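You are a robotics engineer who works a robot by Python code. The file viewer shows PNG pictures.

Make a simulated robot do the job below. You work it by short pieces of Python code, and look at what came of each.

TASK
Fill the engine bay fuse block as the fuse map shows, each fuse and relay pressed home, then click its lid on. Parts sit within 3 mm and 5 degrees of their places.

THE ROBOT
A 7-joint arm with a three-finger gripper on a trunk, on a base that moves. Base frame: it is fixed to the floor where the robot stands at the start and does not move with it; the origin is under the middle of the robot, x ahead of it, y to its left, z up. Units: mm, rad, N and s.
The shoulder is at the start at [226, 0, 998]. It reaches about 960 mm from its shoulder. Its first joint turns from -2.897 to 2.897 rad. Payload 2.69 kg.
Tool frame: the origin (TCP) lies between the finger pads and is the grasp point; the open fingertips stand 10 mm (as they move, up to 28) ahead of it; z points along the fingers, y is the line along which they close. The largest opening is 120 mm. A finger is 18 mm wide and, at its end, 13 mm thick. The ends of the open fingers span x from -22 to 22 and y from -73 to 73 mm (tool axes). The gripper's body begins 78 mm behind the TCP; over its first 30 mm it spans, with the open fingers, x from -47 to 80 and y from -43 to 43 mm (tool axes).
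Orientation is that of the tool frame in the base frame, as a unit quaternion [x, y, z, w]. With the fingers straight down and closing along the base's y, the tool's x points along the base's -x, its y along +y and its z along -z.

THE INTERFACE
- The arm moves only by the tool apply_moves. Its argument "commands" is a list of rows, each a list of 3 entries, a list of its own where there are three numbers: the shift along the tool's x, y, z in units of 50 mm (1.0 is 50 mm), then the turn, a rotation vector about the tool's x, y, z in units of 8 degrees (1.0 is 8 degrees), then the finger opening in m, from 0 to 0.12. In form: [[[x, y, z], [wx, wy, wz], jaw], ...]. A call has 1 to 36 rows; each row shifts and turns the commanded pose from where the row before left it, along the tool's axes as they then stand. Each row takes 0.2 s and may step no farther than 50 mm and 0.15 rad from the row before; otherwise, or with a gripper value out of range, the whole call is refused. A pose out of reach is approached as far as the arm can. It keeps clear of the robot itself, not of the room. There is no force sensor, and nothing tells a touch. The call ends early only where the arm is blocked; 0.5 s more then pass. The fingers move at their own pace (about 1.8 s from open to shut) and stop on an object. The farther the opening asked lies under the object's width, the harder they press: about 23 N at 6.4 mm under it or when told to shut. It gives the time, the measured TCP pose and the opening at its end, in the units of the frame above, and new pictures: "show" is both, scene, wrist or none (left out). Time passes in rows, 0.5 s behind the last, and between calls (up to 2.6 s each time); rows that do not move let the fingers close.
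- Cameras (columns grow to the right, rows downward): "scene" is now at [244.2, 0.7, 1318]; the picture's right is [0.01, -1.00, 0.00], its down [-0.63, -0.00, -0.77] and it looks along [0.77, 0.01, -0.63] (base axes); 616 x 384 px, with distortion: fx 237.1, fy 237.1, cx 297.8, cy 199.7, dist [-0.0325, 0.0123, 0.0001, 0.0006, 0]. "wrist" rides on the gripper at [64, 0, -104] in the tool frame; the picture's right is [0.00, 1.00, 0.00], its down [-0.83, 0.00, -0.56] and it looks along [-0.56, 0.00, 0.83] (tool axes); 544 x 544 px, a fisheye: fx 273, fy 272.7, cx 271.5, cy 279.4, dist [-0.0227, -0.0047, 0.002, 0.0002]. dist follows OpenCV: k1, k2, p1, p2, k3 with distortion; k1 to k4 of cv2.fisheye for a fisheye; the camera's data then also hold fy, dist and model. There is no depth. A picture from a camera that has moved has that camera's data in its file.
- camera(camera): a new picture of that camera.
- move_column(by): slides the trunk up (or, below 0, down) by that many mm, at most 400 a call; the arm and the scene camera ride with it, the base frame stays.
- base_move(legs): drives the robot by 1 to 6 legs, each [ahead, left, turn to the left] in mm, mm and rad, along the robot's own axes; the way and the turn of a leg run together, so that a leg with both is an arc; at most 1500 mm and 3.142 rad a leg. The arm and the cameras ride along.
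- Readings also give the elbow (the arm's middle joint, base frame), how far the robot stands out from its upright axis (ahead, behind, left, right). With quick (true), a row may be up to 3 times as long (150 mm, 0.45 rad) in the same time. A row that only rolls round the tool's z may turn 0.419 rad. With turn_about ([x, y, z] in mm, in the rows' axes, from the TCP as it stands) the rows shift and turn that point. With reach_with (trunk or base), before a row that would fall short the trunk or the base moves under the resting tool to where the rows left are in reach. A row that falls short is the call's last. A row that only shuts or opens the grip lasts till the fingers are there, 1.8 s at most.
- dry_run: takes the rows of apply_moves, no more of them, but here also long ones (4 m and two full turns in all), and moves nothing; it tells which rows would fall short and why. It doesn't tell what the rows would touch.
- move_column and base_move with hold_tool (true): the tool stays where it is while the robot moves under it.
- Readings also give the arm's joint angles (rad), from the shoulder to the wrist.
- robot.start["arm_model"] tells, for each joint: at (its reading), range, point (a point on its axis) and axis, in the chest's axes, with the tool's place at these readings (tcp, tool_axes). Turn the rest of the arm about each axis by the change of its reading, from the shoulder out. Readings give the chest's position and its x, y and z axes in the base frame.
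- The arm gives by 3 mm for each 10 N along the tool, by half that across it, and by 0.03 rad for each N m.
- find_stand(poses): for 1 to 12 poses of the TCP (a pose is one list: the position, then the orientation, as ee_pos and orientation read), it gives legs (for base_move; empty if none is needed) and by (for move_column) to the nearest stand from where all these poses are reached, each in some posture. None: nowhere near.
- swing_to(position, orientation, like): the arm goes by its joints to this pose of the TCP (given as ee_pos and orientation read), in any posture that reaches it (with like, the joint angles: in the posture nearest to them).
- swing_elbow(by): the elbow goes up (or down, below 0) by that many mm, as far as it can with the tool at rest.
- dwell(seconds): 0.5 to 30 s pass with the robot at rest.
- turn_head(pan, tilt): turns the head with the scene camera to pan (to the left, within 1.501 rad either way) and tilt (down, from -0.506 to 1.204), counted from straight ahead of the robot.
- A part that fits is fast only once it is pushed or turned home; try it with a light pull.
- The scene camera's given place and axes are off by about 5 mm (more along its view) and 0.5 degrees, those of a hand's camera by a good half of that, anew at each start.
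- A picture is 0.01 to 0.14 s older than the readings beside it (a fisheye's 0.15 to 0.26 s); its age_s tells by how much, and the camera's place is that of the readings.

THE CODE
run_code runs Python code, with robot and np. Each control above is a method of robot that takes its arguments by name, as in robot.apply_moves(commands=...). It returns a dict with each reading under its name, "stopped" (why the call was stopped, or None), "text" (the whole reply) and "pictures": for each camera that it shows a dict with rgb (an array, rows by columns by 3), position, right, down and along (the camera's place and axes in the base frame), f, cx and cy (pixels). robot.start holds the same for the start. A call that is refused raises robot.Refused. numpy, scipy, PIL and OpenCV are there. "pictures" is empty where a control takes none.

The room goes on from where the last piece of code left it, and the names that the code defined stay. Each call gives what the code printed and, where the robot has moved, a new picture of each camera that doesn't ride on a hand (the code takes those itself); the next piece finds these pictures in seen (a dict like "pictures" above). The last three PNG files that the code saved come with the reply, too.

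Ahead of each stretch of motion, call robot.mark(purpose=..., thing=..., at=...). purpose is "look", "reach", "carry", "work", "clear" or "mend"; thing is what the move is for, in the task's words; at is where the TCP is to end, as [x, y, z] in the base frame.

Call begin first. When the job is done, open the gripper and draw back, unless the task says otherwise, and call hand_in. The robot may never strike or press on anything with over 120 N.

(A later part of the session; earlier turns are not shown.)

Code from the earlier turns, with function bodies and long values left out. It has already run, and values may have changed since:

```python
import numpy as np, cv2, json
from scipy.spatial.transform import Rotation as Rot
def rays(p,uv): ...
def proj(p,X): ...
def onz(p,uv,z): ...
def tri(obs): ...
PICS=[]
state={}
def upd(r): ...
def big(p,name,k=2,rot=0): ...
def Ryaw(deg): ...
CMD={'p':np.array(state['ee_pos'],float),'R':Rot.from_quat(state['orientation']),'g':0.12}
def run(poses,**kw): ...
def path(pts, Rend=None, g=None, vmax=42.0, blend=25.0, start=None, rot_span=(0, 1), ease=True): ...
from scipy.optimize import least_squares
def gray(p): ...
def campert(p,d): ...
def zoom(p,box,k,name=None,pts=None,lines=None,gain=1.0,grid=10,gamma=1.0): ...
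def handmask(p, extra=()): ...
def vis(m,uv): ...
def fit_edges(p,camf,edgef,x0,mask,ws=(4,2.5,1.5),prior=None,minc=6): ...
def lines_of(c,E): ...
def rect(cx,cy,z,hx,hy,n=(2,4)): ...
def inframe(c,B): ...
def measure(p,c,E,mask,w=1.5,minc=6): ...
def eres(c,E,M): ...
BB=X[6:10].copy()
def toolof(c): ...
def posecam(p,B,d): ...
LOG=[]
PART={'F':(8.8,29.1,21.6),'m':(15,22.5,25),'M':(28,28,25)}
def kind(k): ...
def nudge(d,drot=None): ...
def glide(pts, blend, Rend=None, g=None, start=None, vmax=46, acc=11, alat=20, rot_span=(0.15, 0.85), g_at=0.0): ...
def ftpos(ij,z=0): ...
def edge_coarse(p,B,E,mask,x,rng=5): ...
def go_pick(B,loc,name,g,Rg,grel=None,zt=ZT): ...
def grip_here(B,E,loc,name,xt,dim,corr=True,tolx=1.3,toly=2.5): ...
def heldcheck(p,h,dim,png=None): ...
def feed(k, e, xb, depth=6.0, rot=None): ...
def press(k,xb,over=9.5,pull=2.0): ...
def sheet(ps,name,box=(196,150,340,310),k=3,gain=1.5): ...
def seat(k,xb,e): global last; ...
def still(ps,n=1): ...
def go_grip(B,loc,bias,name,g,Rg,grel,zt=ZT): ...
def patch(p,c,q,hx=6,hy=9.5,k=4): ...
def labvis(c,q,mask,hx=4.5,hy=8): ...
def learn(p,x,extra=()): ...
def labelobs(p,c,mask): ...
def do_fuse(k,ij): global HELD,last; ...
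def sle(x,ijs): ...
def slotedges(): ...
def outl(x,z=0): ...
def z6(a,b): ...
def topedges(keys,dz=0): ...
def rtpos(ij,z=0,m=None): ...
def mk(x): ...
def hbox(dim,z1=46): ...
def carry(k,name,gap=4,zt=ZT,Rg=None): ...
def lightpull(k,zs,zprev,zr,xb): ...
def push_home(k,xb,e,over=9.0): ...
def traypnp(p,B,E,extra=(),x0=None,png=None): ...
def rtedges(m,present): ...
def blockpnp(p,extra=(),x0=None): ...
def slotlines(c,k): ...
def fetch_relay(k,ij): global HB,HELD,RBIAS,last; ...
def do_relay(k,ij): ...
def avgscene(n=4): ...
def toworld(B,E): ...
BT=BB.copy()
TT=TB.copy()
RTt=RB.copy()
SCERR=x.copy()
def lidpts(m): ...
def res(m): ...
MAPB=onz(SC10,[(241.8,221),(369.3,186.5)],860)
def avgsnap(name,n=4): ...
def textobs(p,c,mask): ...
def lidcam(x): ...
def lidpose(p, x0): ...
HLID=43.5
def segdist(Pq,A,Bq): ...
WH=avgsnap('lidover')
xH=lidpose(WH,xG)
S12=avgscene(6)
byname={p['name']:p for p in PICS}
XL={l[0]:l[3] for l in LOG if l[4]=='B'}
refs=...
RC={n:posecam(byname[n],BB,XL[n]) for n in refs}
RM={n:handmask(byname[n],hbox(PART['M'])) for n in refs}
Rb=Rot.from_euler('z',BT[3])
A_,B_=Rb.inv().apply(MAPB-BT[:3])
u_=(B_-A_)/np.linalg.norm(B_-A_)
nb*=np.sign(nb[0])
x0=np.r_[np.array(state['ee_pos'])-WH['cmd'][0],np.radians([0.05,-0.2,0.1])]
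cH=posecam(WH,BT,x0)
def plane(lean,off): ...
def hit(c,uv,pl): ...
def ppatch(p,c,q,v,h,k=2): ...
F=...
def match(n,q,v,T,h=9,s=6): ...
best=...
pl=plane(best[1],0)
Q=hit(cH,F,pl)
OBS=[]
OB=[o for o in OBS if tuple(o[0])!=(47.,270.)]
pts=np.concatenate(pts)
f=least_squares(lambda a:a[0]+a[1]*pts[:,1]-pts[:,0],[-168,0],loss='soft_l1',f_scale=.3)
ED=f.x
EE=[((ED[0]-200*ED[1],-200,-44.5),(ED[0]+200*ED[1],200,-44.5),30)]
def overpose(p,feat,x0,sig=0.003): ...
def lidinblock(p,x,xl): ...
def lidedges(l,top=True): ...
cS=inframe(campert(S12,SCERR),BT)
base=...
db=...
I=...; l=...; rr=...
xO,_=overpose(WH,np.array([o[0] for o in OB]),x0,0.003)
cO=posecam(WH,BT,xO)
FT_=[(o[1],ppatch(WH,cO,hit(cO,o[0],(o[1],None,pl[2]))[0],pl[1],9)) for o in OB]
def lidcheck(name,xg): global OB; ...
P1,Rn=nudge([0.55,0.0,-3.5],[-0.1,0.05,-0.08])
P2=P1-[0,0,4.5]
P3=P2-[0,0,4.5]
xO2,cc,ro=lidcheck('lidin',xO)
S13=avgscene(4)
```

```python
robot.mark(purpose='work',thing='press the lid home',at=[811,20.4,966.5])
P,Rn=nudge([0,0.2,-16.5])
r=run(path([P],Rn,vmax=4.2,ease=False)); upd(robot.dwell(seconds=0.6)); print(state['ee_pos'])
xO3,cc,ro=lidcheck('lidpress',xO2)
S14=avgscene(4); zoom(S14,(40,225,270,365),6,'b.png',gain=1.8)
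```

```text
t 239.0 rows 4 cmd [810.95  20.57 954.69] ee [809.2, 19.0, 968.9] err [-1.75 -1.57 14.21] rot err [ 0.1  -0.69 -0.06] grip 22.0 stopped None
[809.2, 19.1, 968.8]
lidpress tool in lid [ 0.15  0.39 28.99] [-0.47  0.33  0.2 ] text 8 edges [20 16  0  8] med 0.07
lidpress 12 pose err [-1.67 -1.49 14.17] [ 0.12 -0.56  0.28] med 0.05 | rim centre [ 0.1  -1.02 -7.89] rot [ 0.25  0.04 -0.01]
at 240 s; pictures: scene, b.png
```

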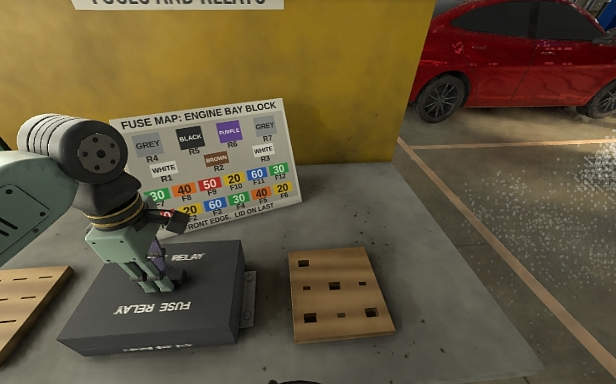

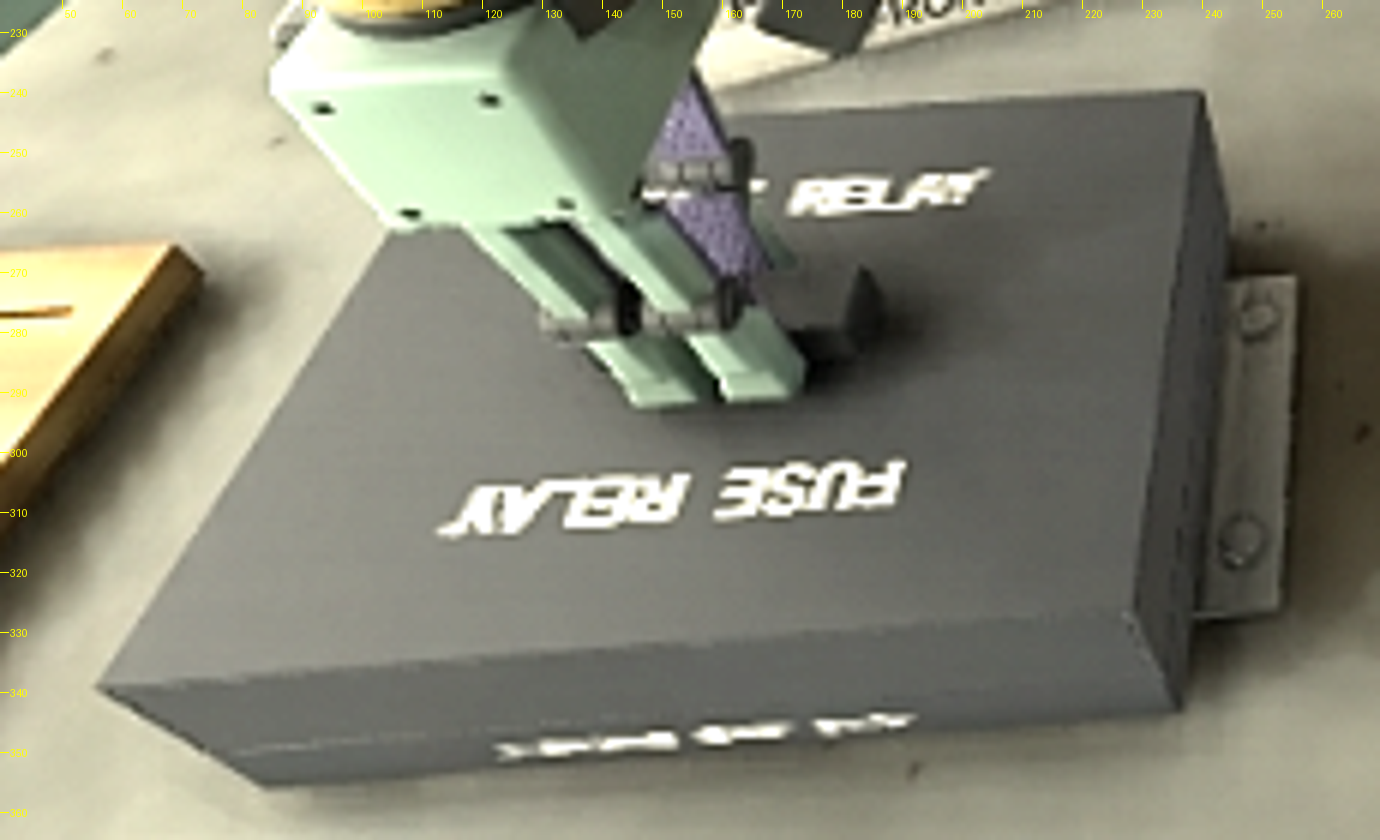

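```python
P,Rn=nudge([0,0,-4.5])
r=run(path([P],Rn,vmax=4.6,ease=False)); upd(robot.dwell(seconds=0.6)); print(state['ee_pos'])
xO4,cc,ro=lidcheck('lidpress2',xO3)
```

```text
t 239.9 rows 1 cmd [810.95  20.57 950.19] ee [809.2, 19.1, 968.8] err [-1.75 -1.47 18.61] rot err [-0.14 -0.62 -0.15] grip 22.0 stopped None
[809.2, 19.1, 968.7]
lidpress2 tool in lid [ 0.15  0.44 28.92] [-0.56  0.33  0.21] text 8 edges [20 16  0  6] med 0.06
lidpress2 12 pose err [-1.74 -1.44 18.57] [ 0.12 -0.66  0.28] med 0.04 | rim centre [ 0.1  -0.99 -7.92] rot [ 0.24  0.03 -0.03]
at 241 s; pictures: scene
```

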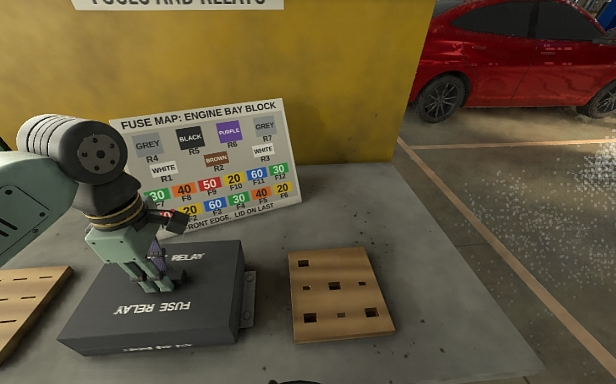

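```python
robot.mark(purpose='work',thing='light pull on the lid',at=[811,20.0,970.4])
P,Rn=nudge([0,-0.4,0]); P[2]=970.4
r=run(path([P],Rn,vmax=7,ease=False)); upd(robot.dwell(seconds=0.7)); print(state['ee_pos'])
xO5,cc,ro=lidcheck('lidpull',xO2)
```

```text
t 241.3 rows 3 cmd [810.99  20.18 970.4 ] ee [809.3, 19.1, 968.8] err [-1.69 -1.08 -1.6 ] rot err [-0.07 -0.53 -0.06] grip 22.0 stopped None
[809.3, 19.1, 968.8]
lidpull tool in lid [ 0.16  0.29 28.98] [-0.26  0.34  0.18] text 8 edges [20 16  0  8] med 0.07
lidpull 12 pose err [-1.64 -0.97 -1.6 ] [ 0.08 -0.34  0.25] med 0.05 | rim centre [ 0.06 -0.94 -7.94] rot [ 0.24  0.05 -0.03]
at 242 s; pictures: scene
```

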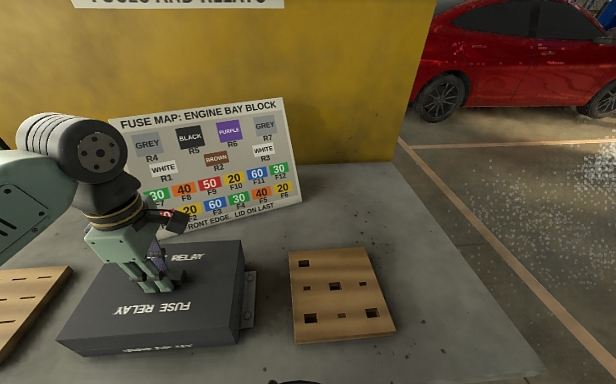

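```python
P0=CMD['p'].copy()
robot.mark(purpose='clear',thing='let go of the lid and draw back',at=[780.,60.,1085.])
run([(P0,CMD['R'],0.04)])
run(glide([[P0[0],P0[1],1040],[780,60,1085]],[(30,40)],CMD['R'],0.08,g_at=0.25)); upd(robot.dwell(seconds=1.0))
WZ=avgsnap('end'); big(WZ,'w.png')
S15=avgscene(6); zoom(S15,(40,215,280,370),6,'b.png',gain=1.8); print(state['ee_pos'],state['grip_width'])
c=campert(S15,SCERR); print('map corner',onz(c,[(301.3,201.5)],860),MAPB[1])
zoom(S15,(0,80,440,384),3,'a.png',lines=lines_of(c,toworld(RTt,rect(0,0,0,95,90))+toworld(TT,rect(0,0,0,95,80))))
```

```text
t 242.8 rows 1 cmd [810.99  20.18 970.4 ] ee [808.8, 20.2, 971.6] err [-2.19  0.02  1.2 ] rot err [ 0.01 -0.45 -0.06] grip 39.4 stopped None
t 244.6 rows 7 cmd [ 780.   60. 1085.] ee [781.1, 57.2, 1082.7] err [ 1.1 -2.8 -2.3] rot err [ 0.01 -0.45 -0.06] grip 79.6 stopped None
[781.1, 57.3, 1082.9] 79.6
map corner [[1126.3  -234.72  860.  ]] [1129.72 -236.92  860.  ]
at 246 s; pictures: scene, w.png, b.png, a.png
```

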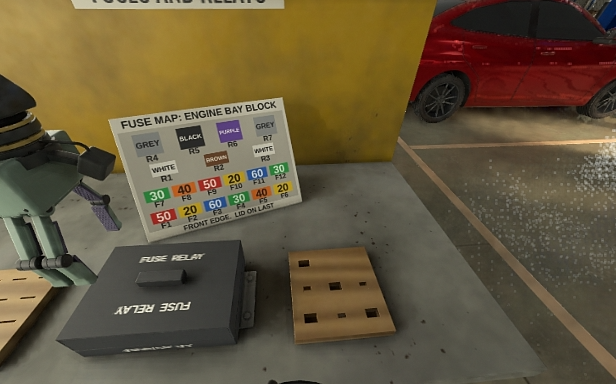

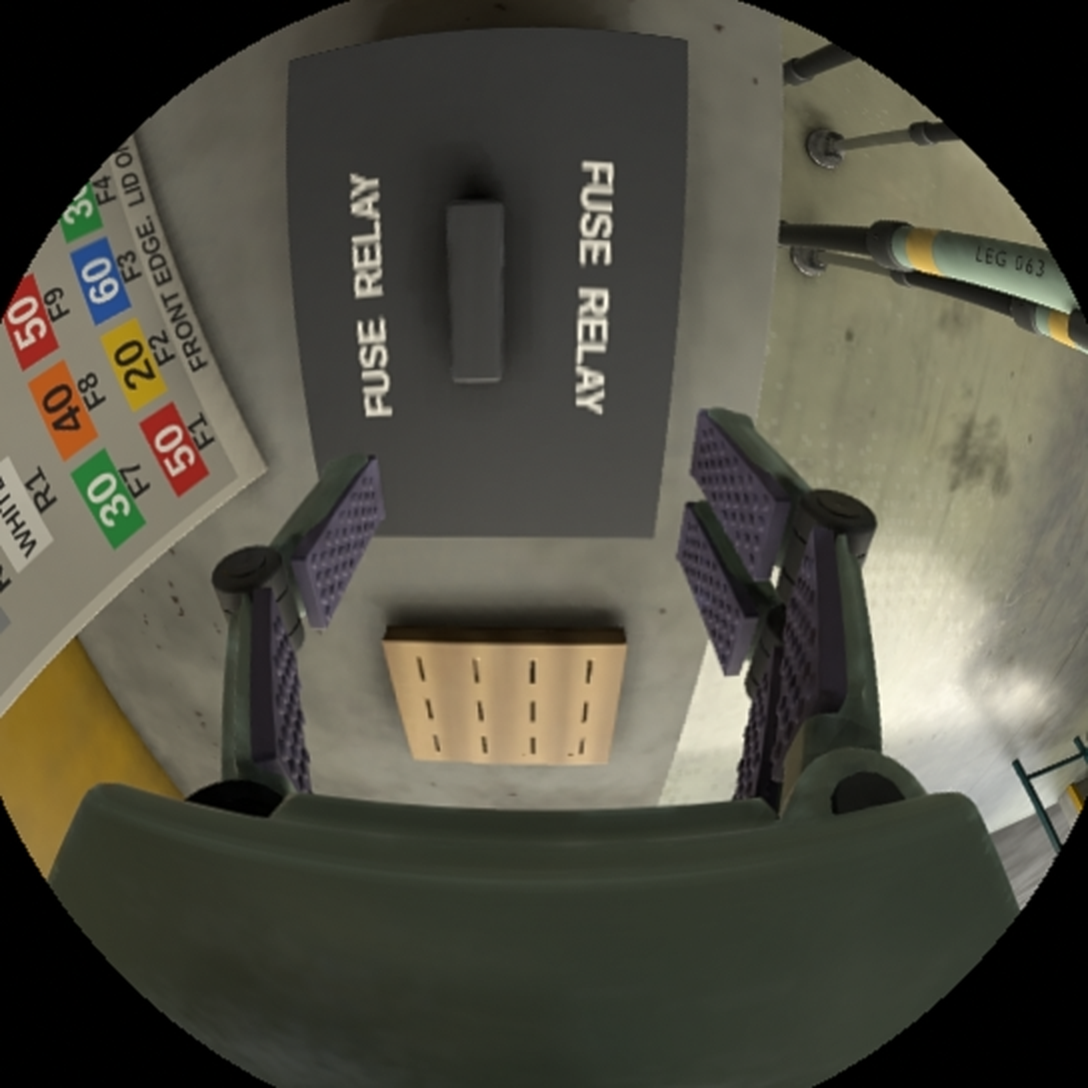

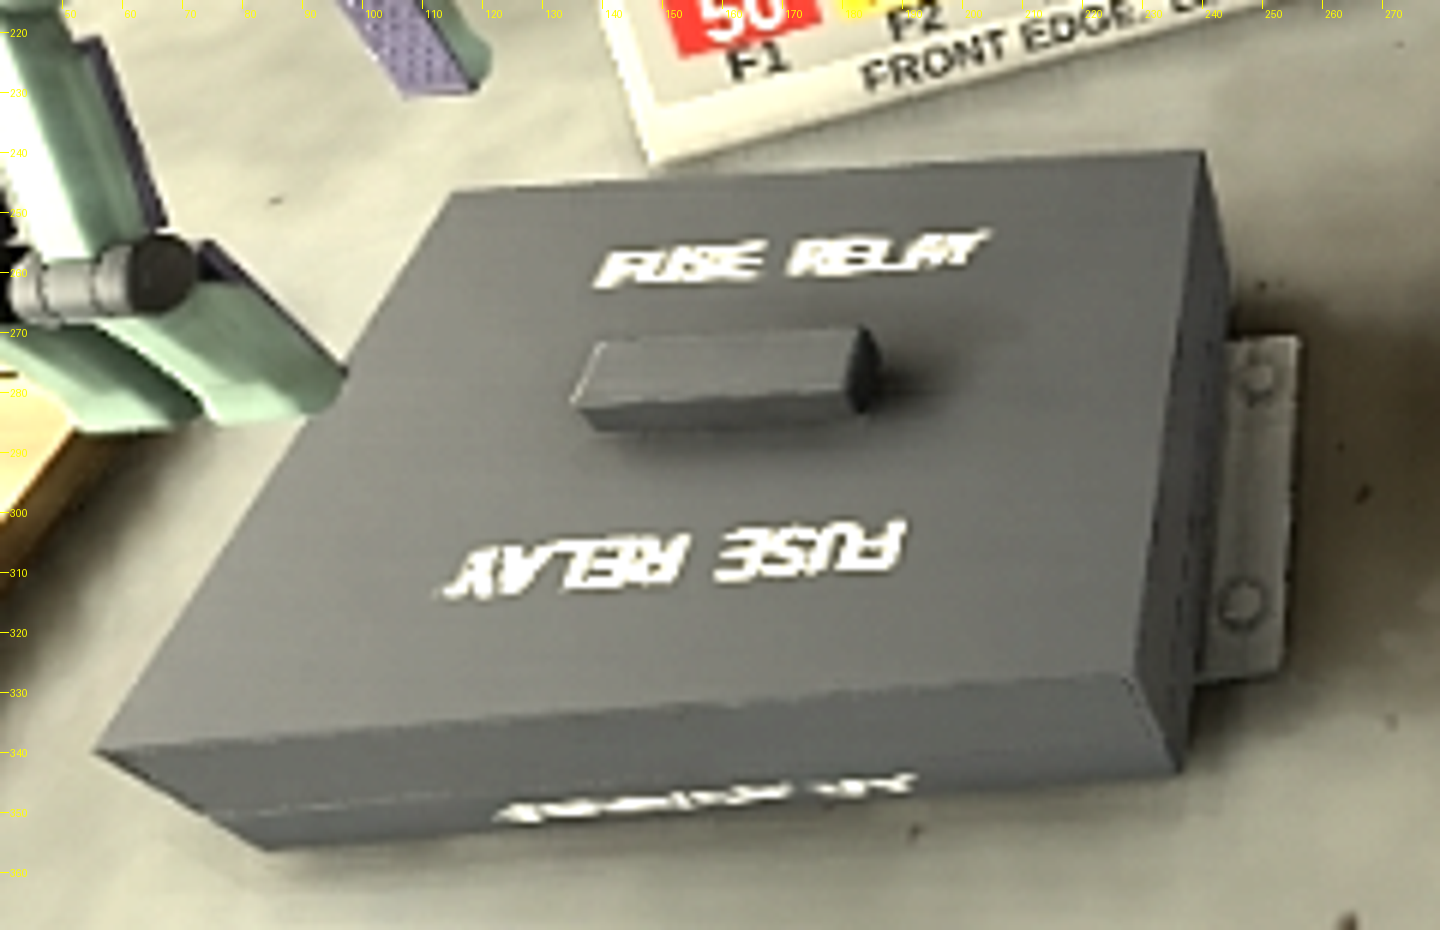

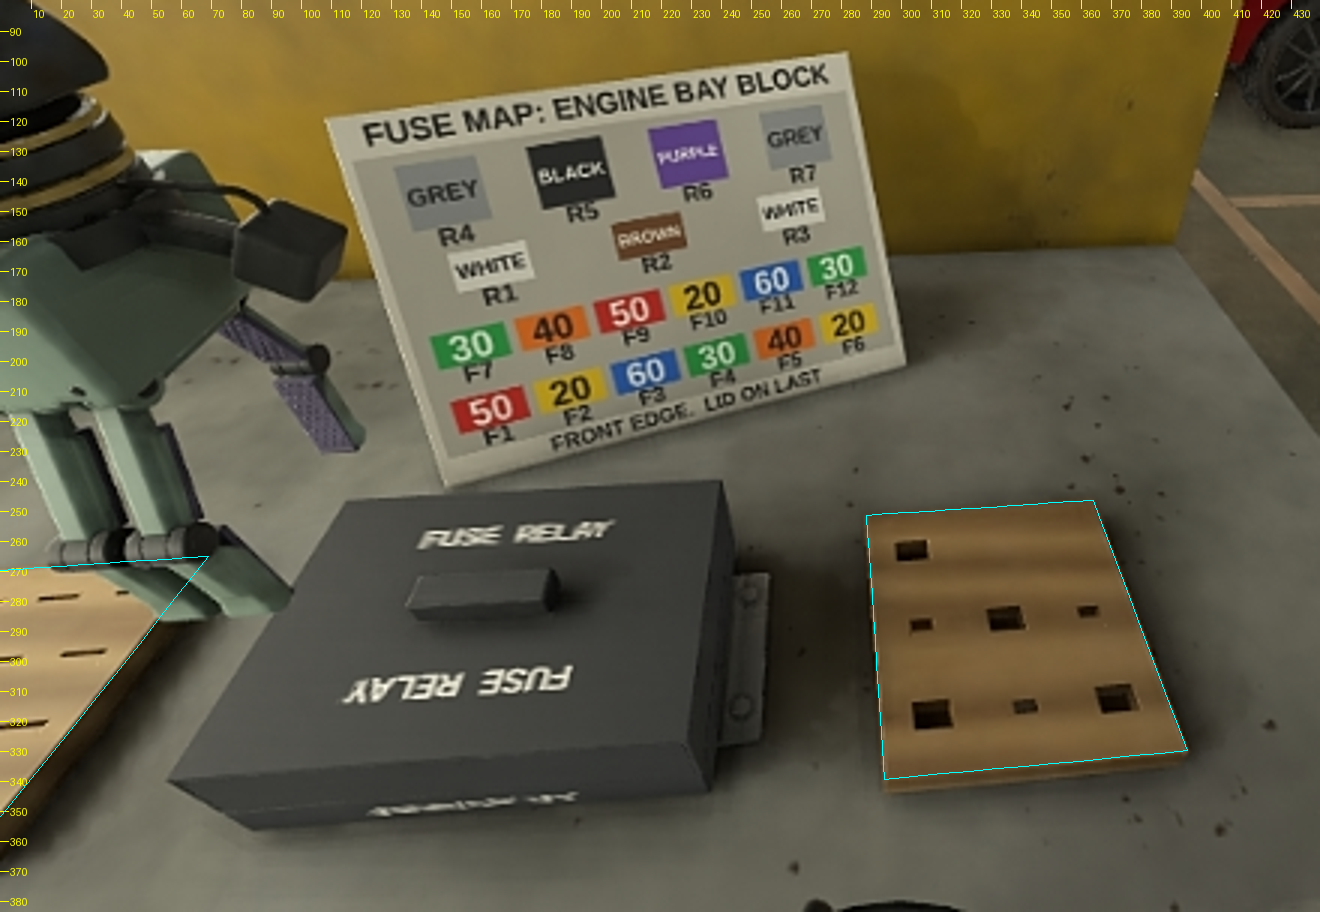

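Request:
hand_in()

```text
Handed in.
```

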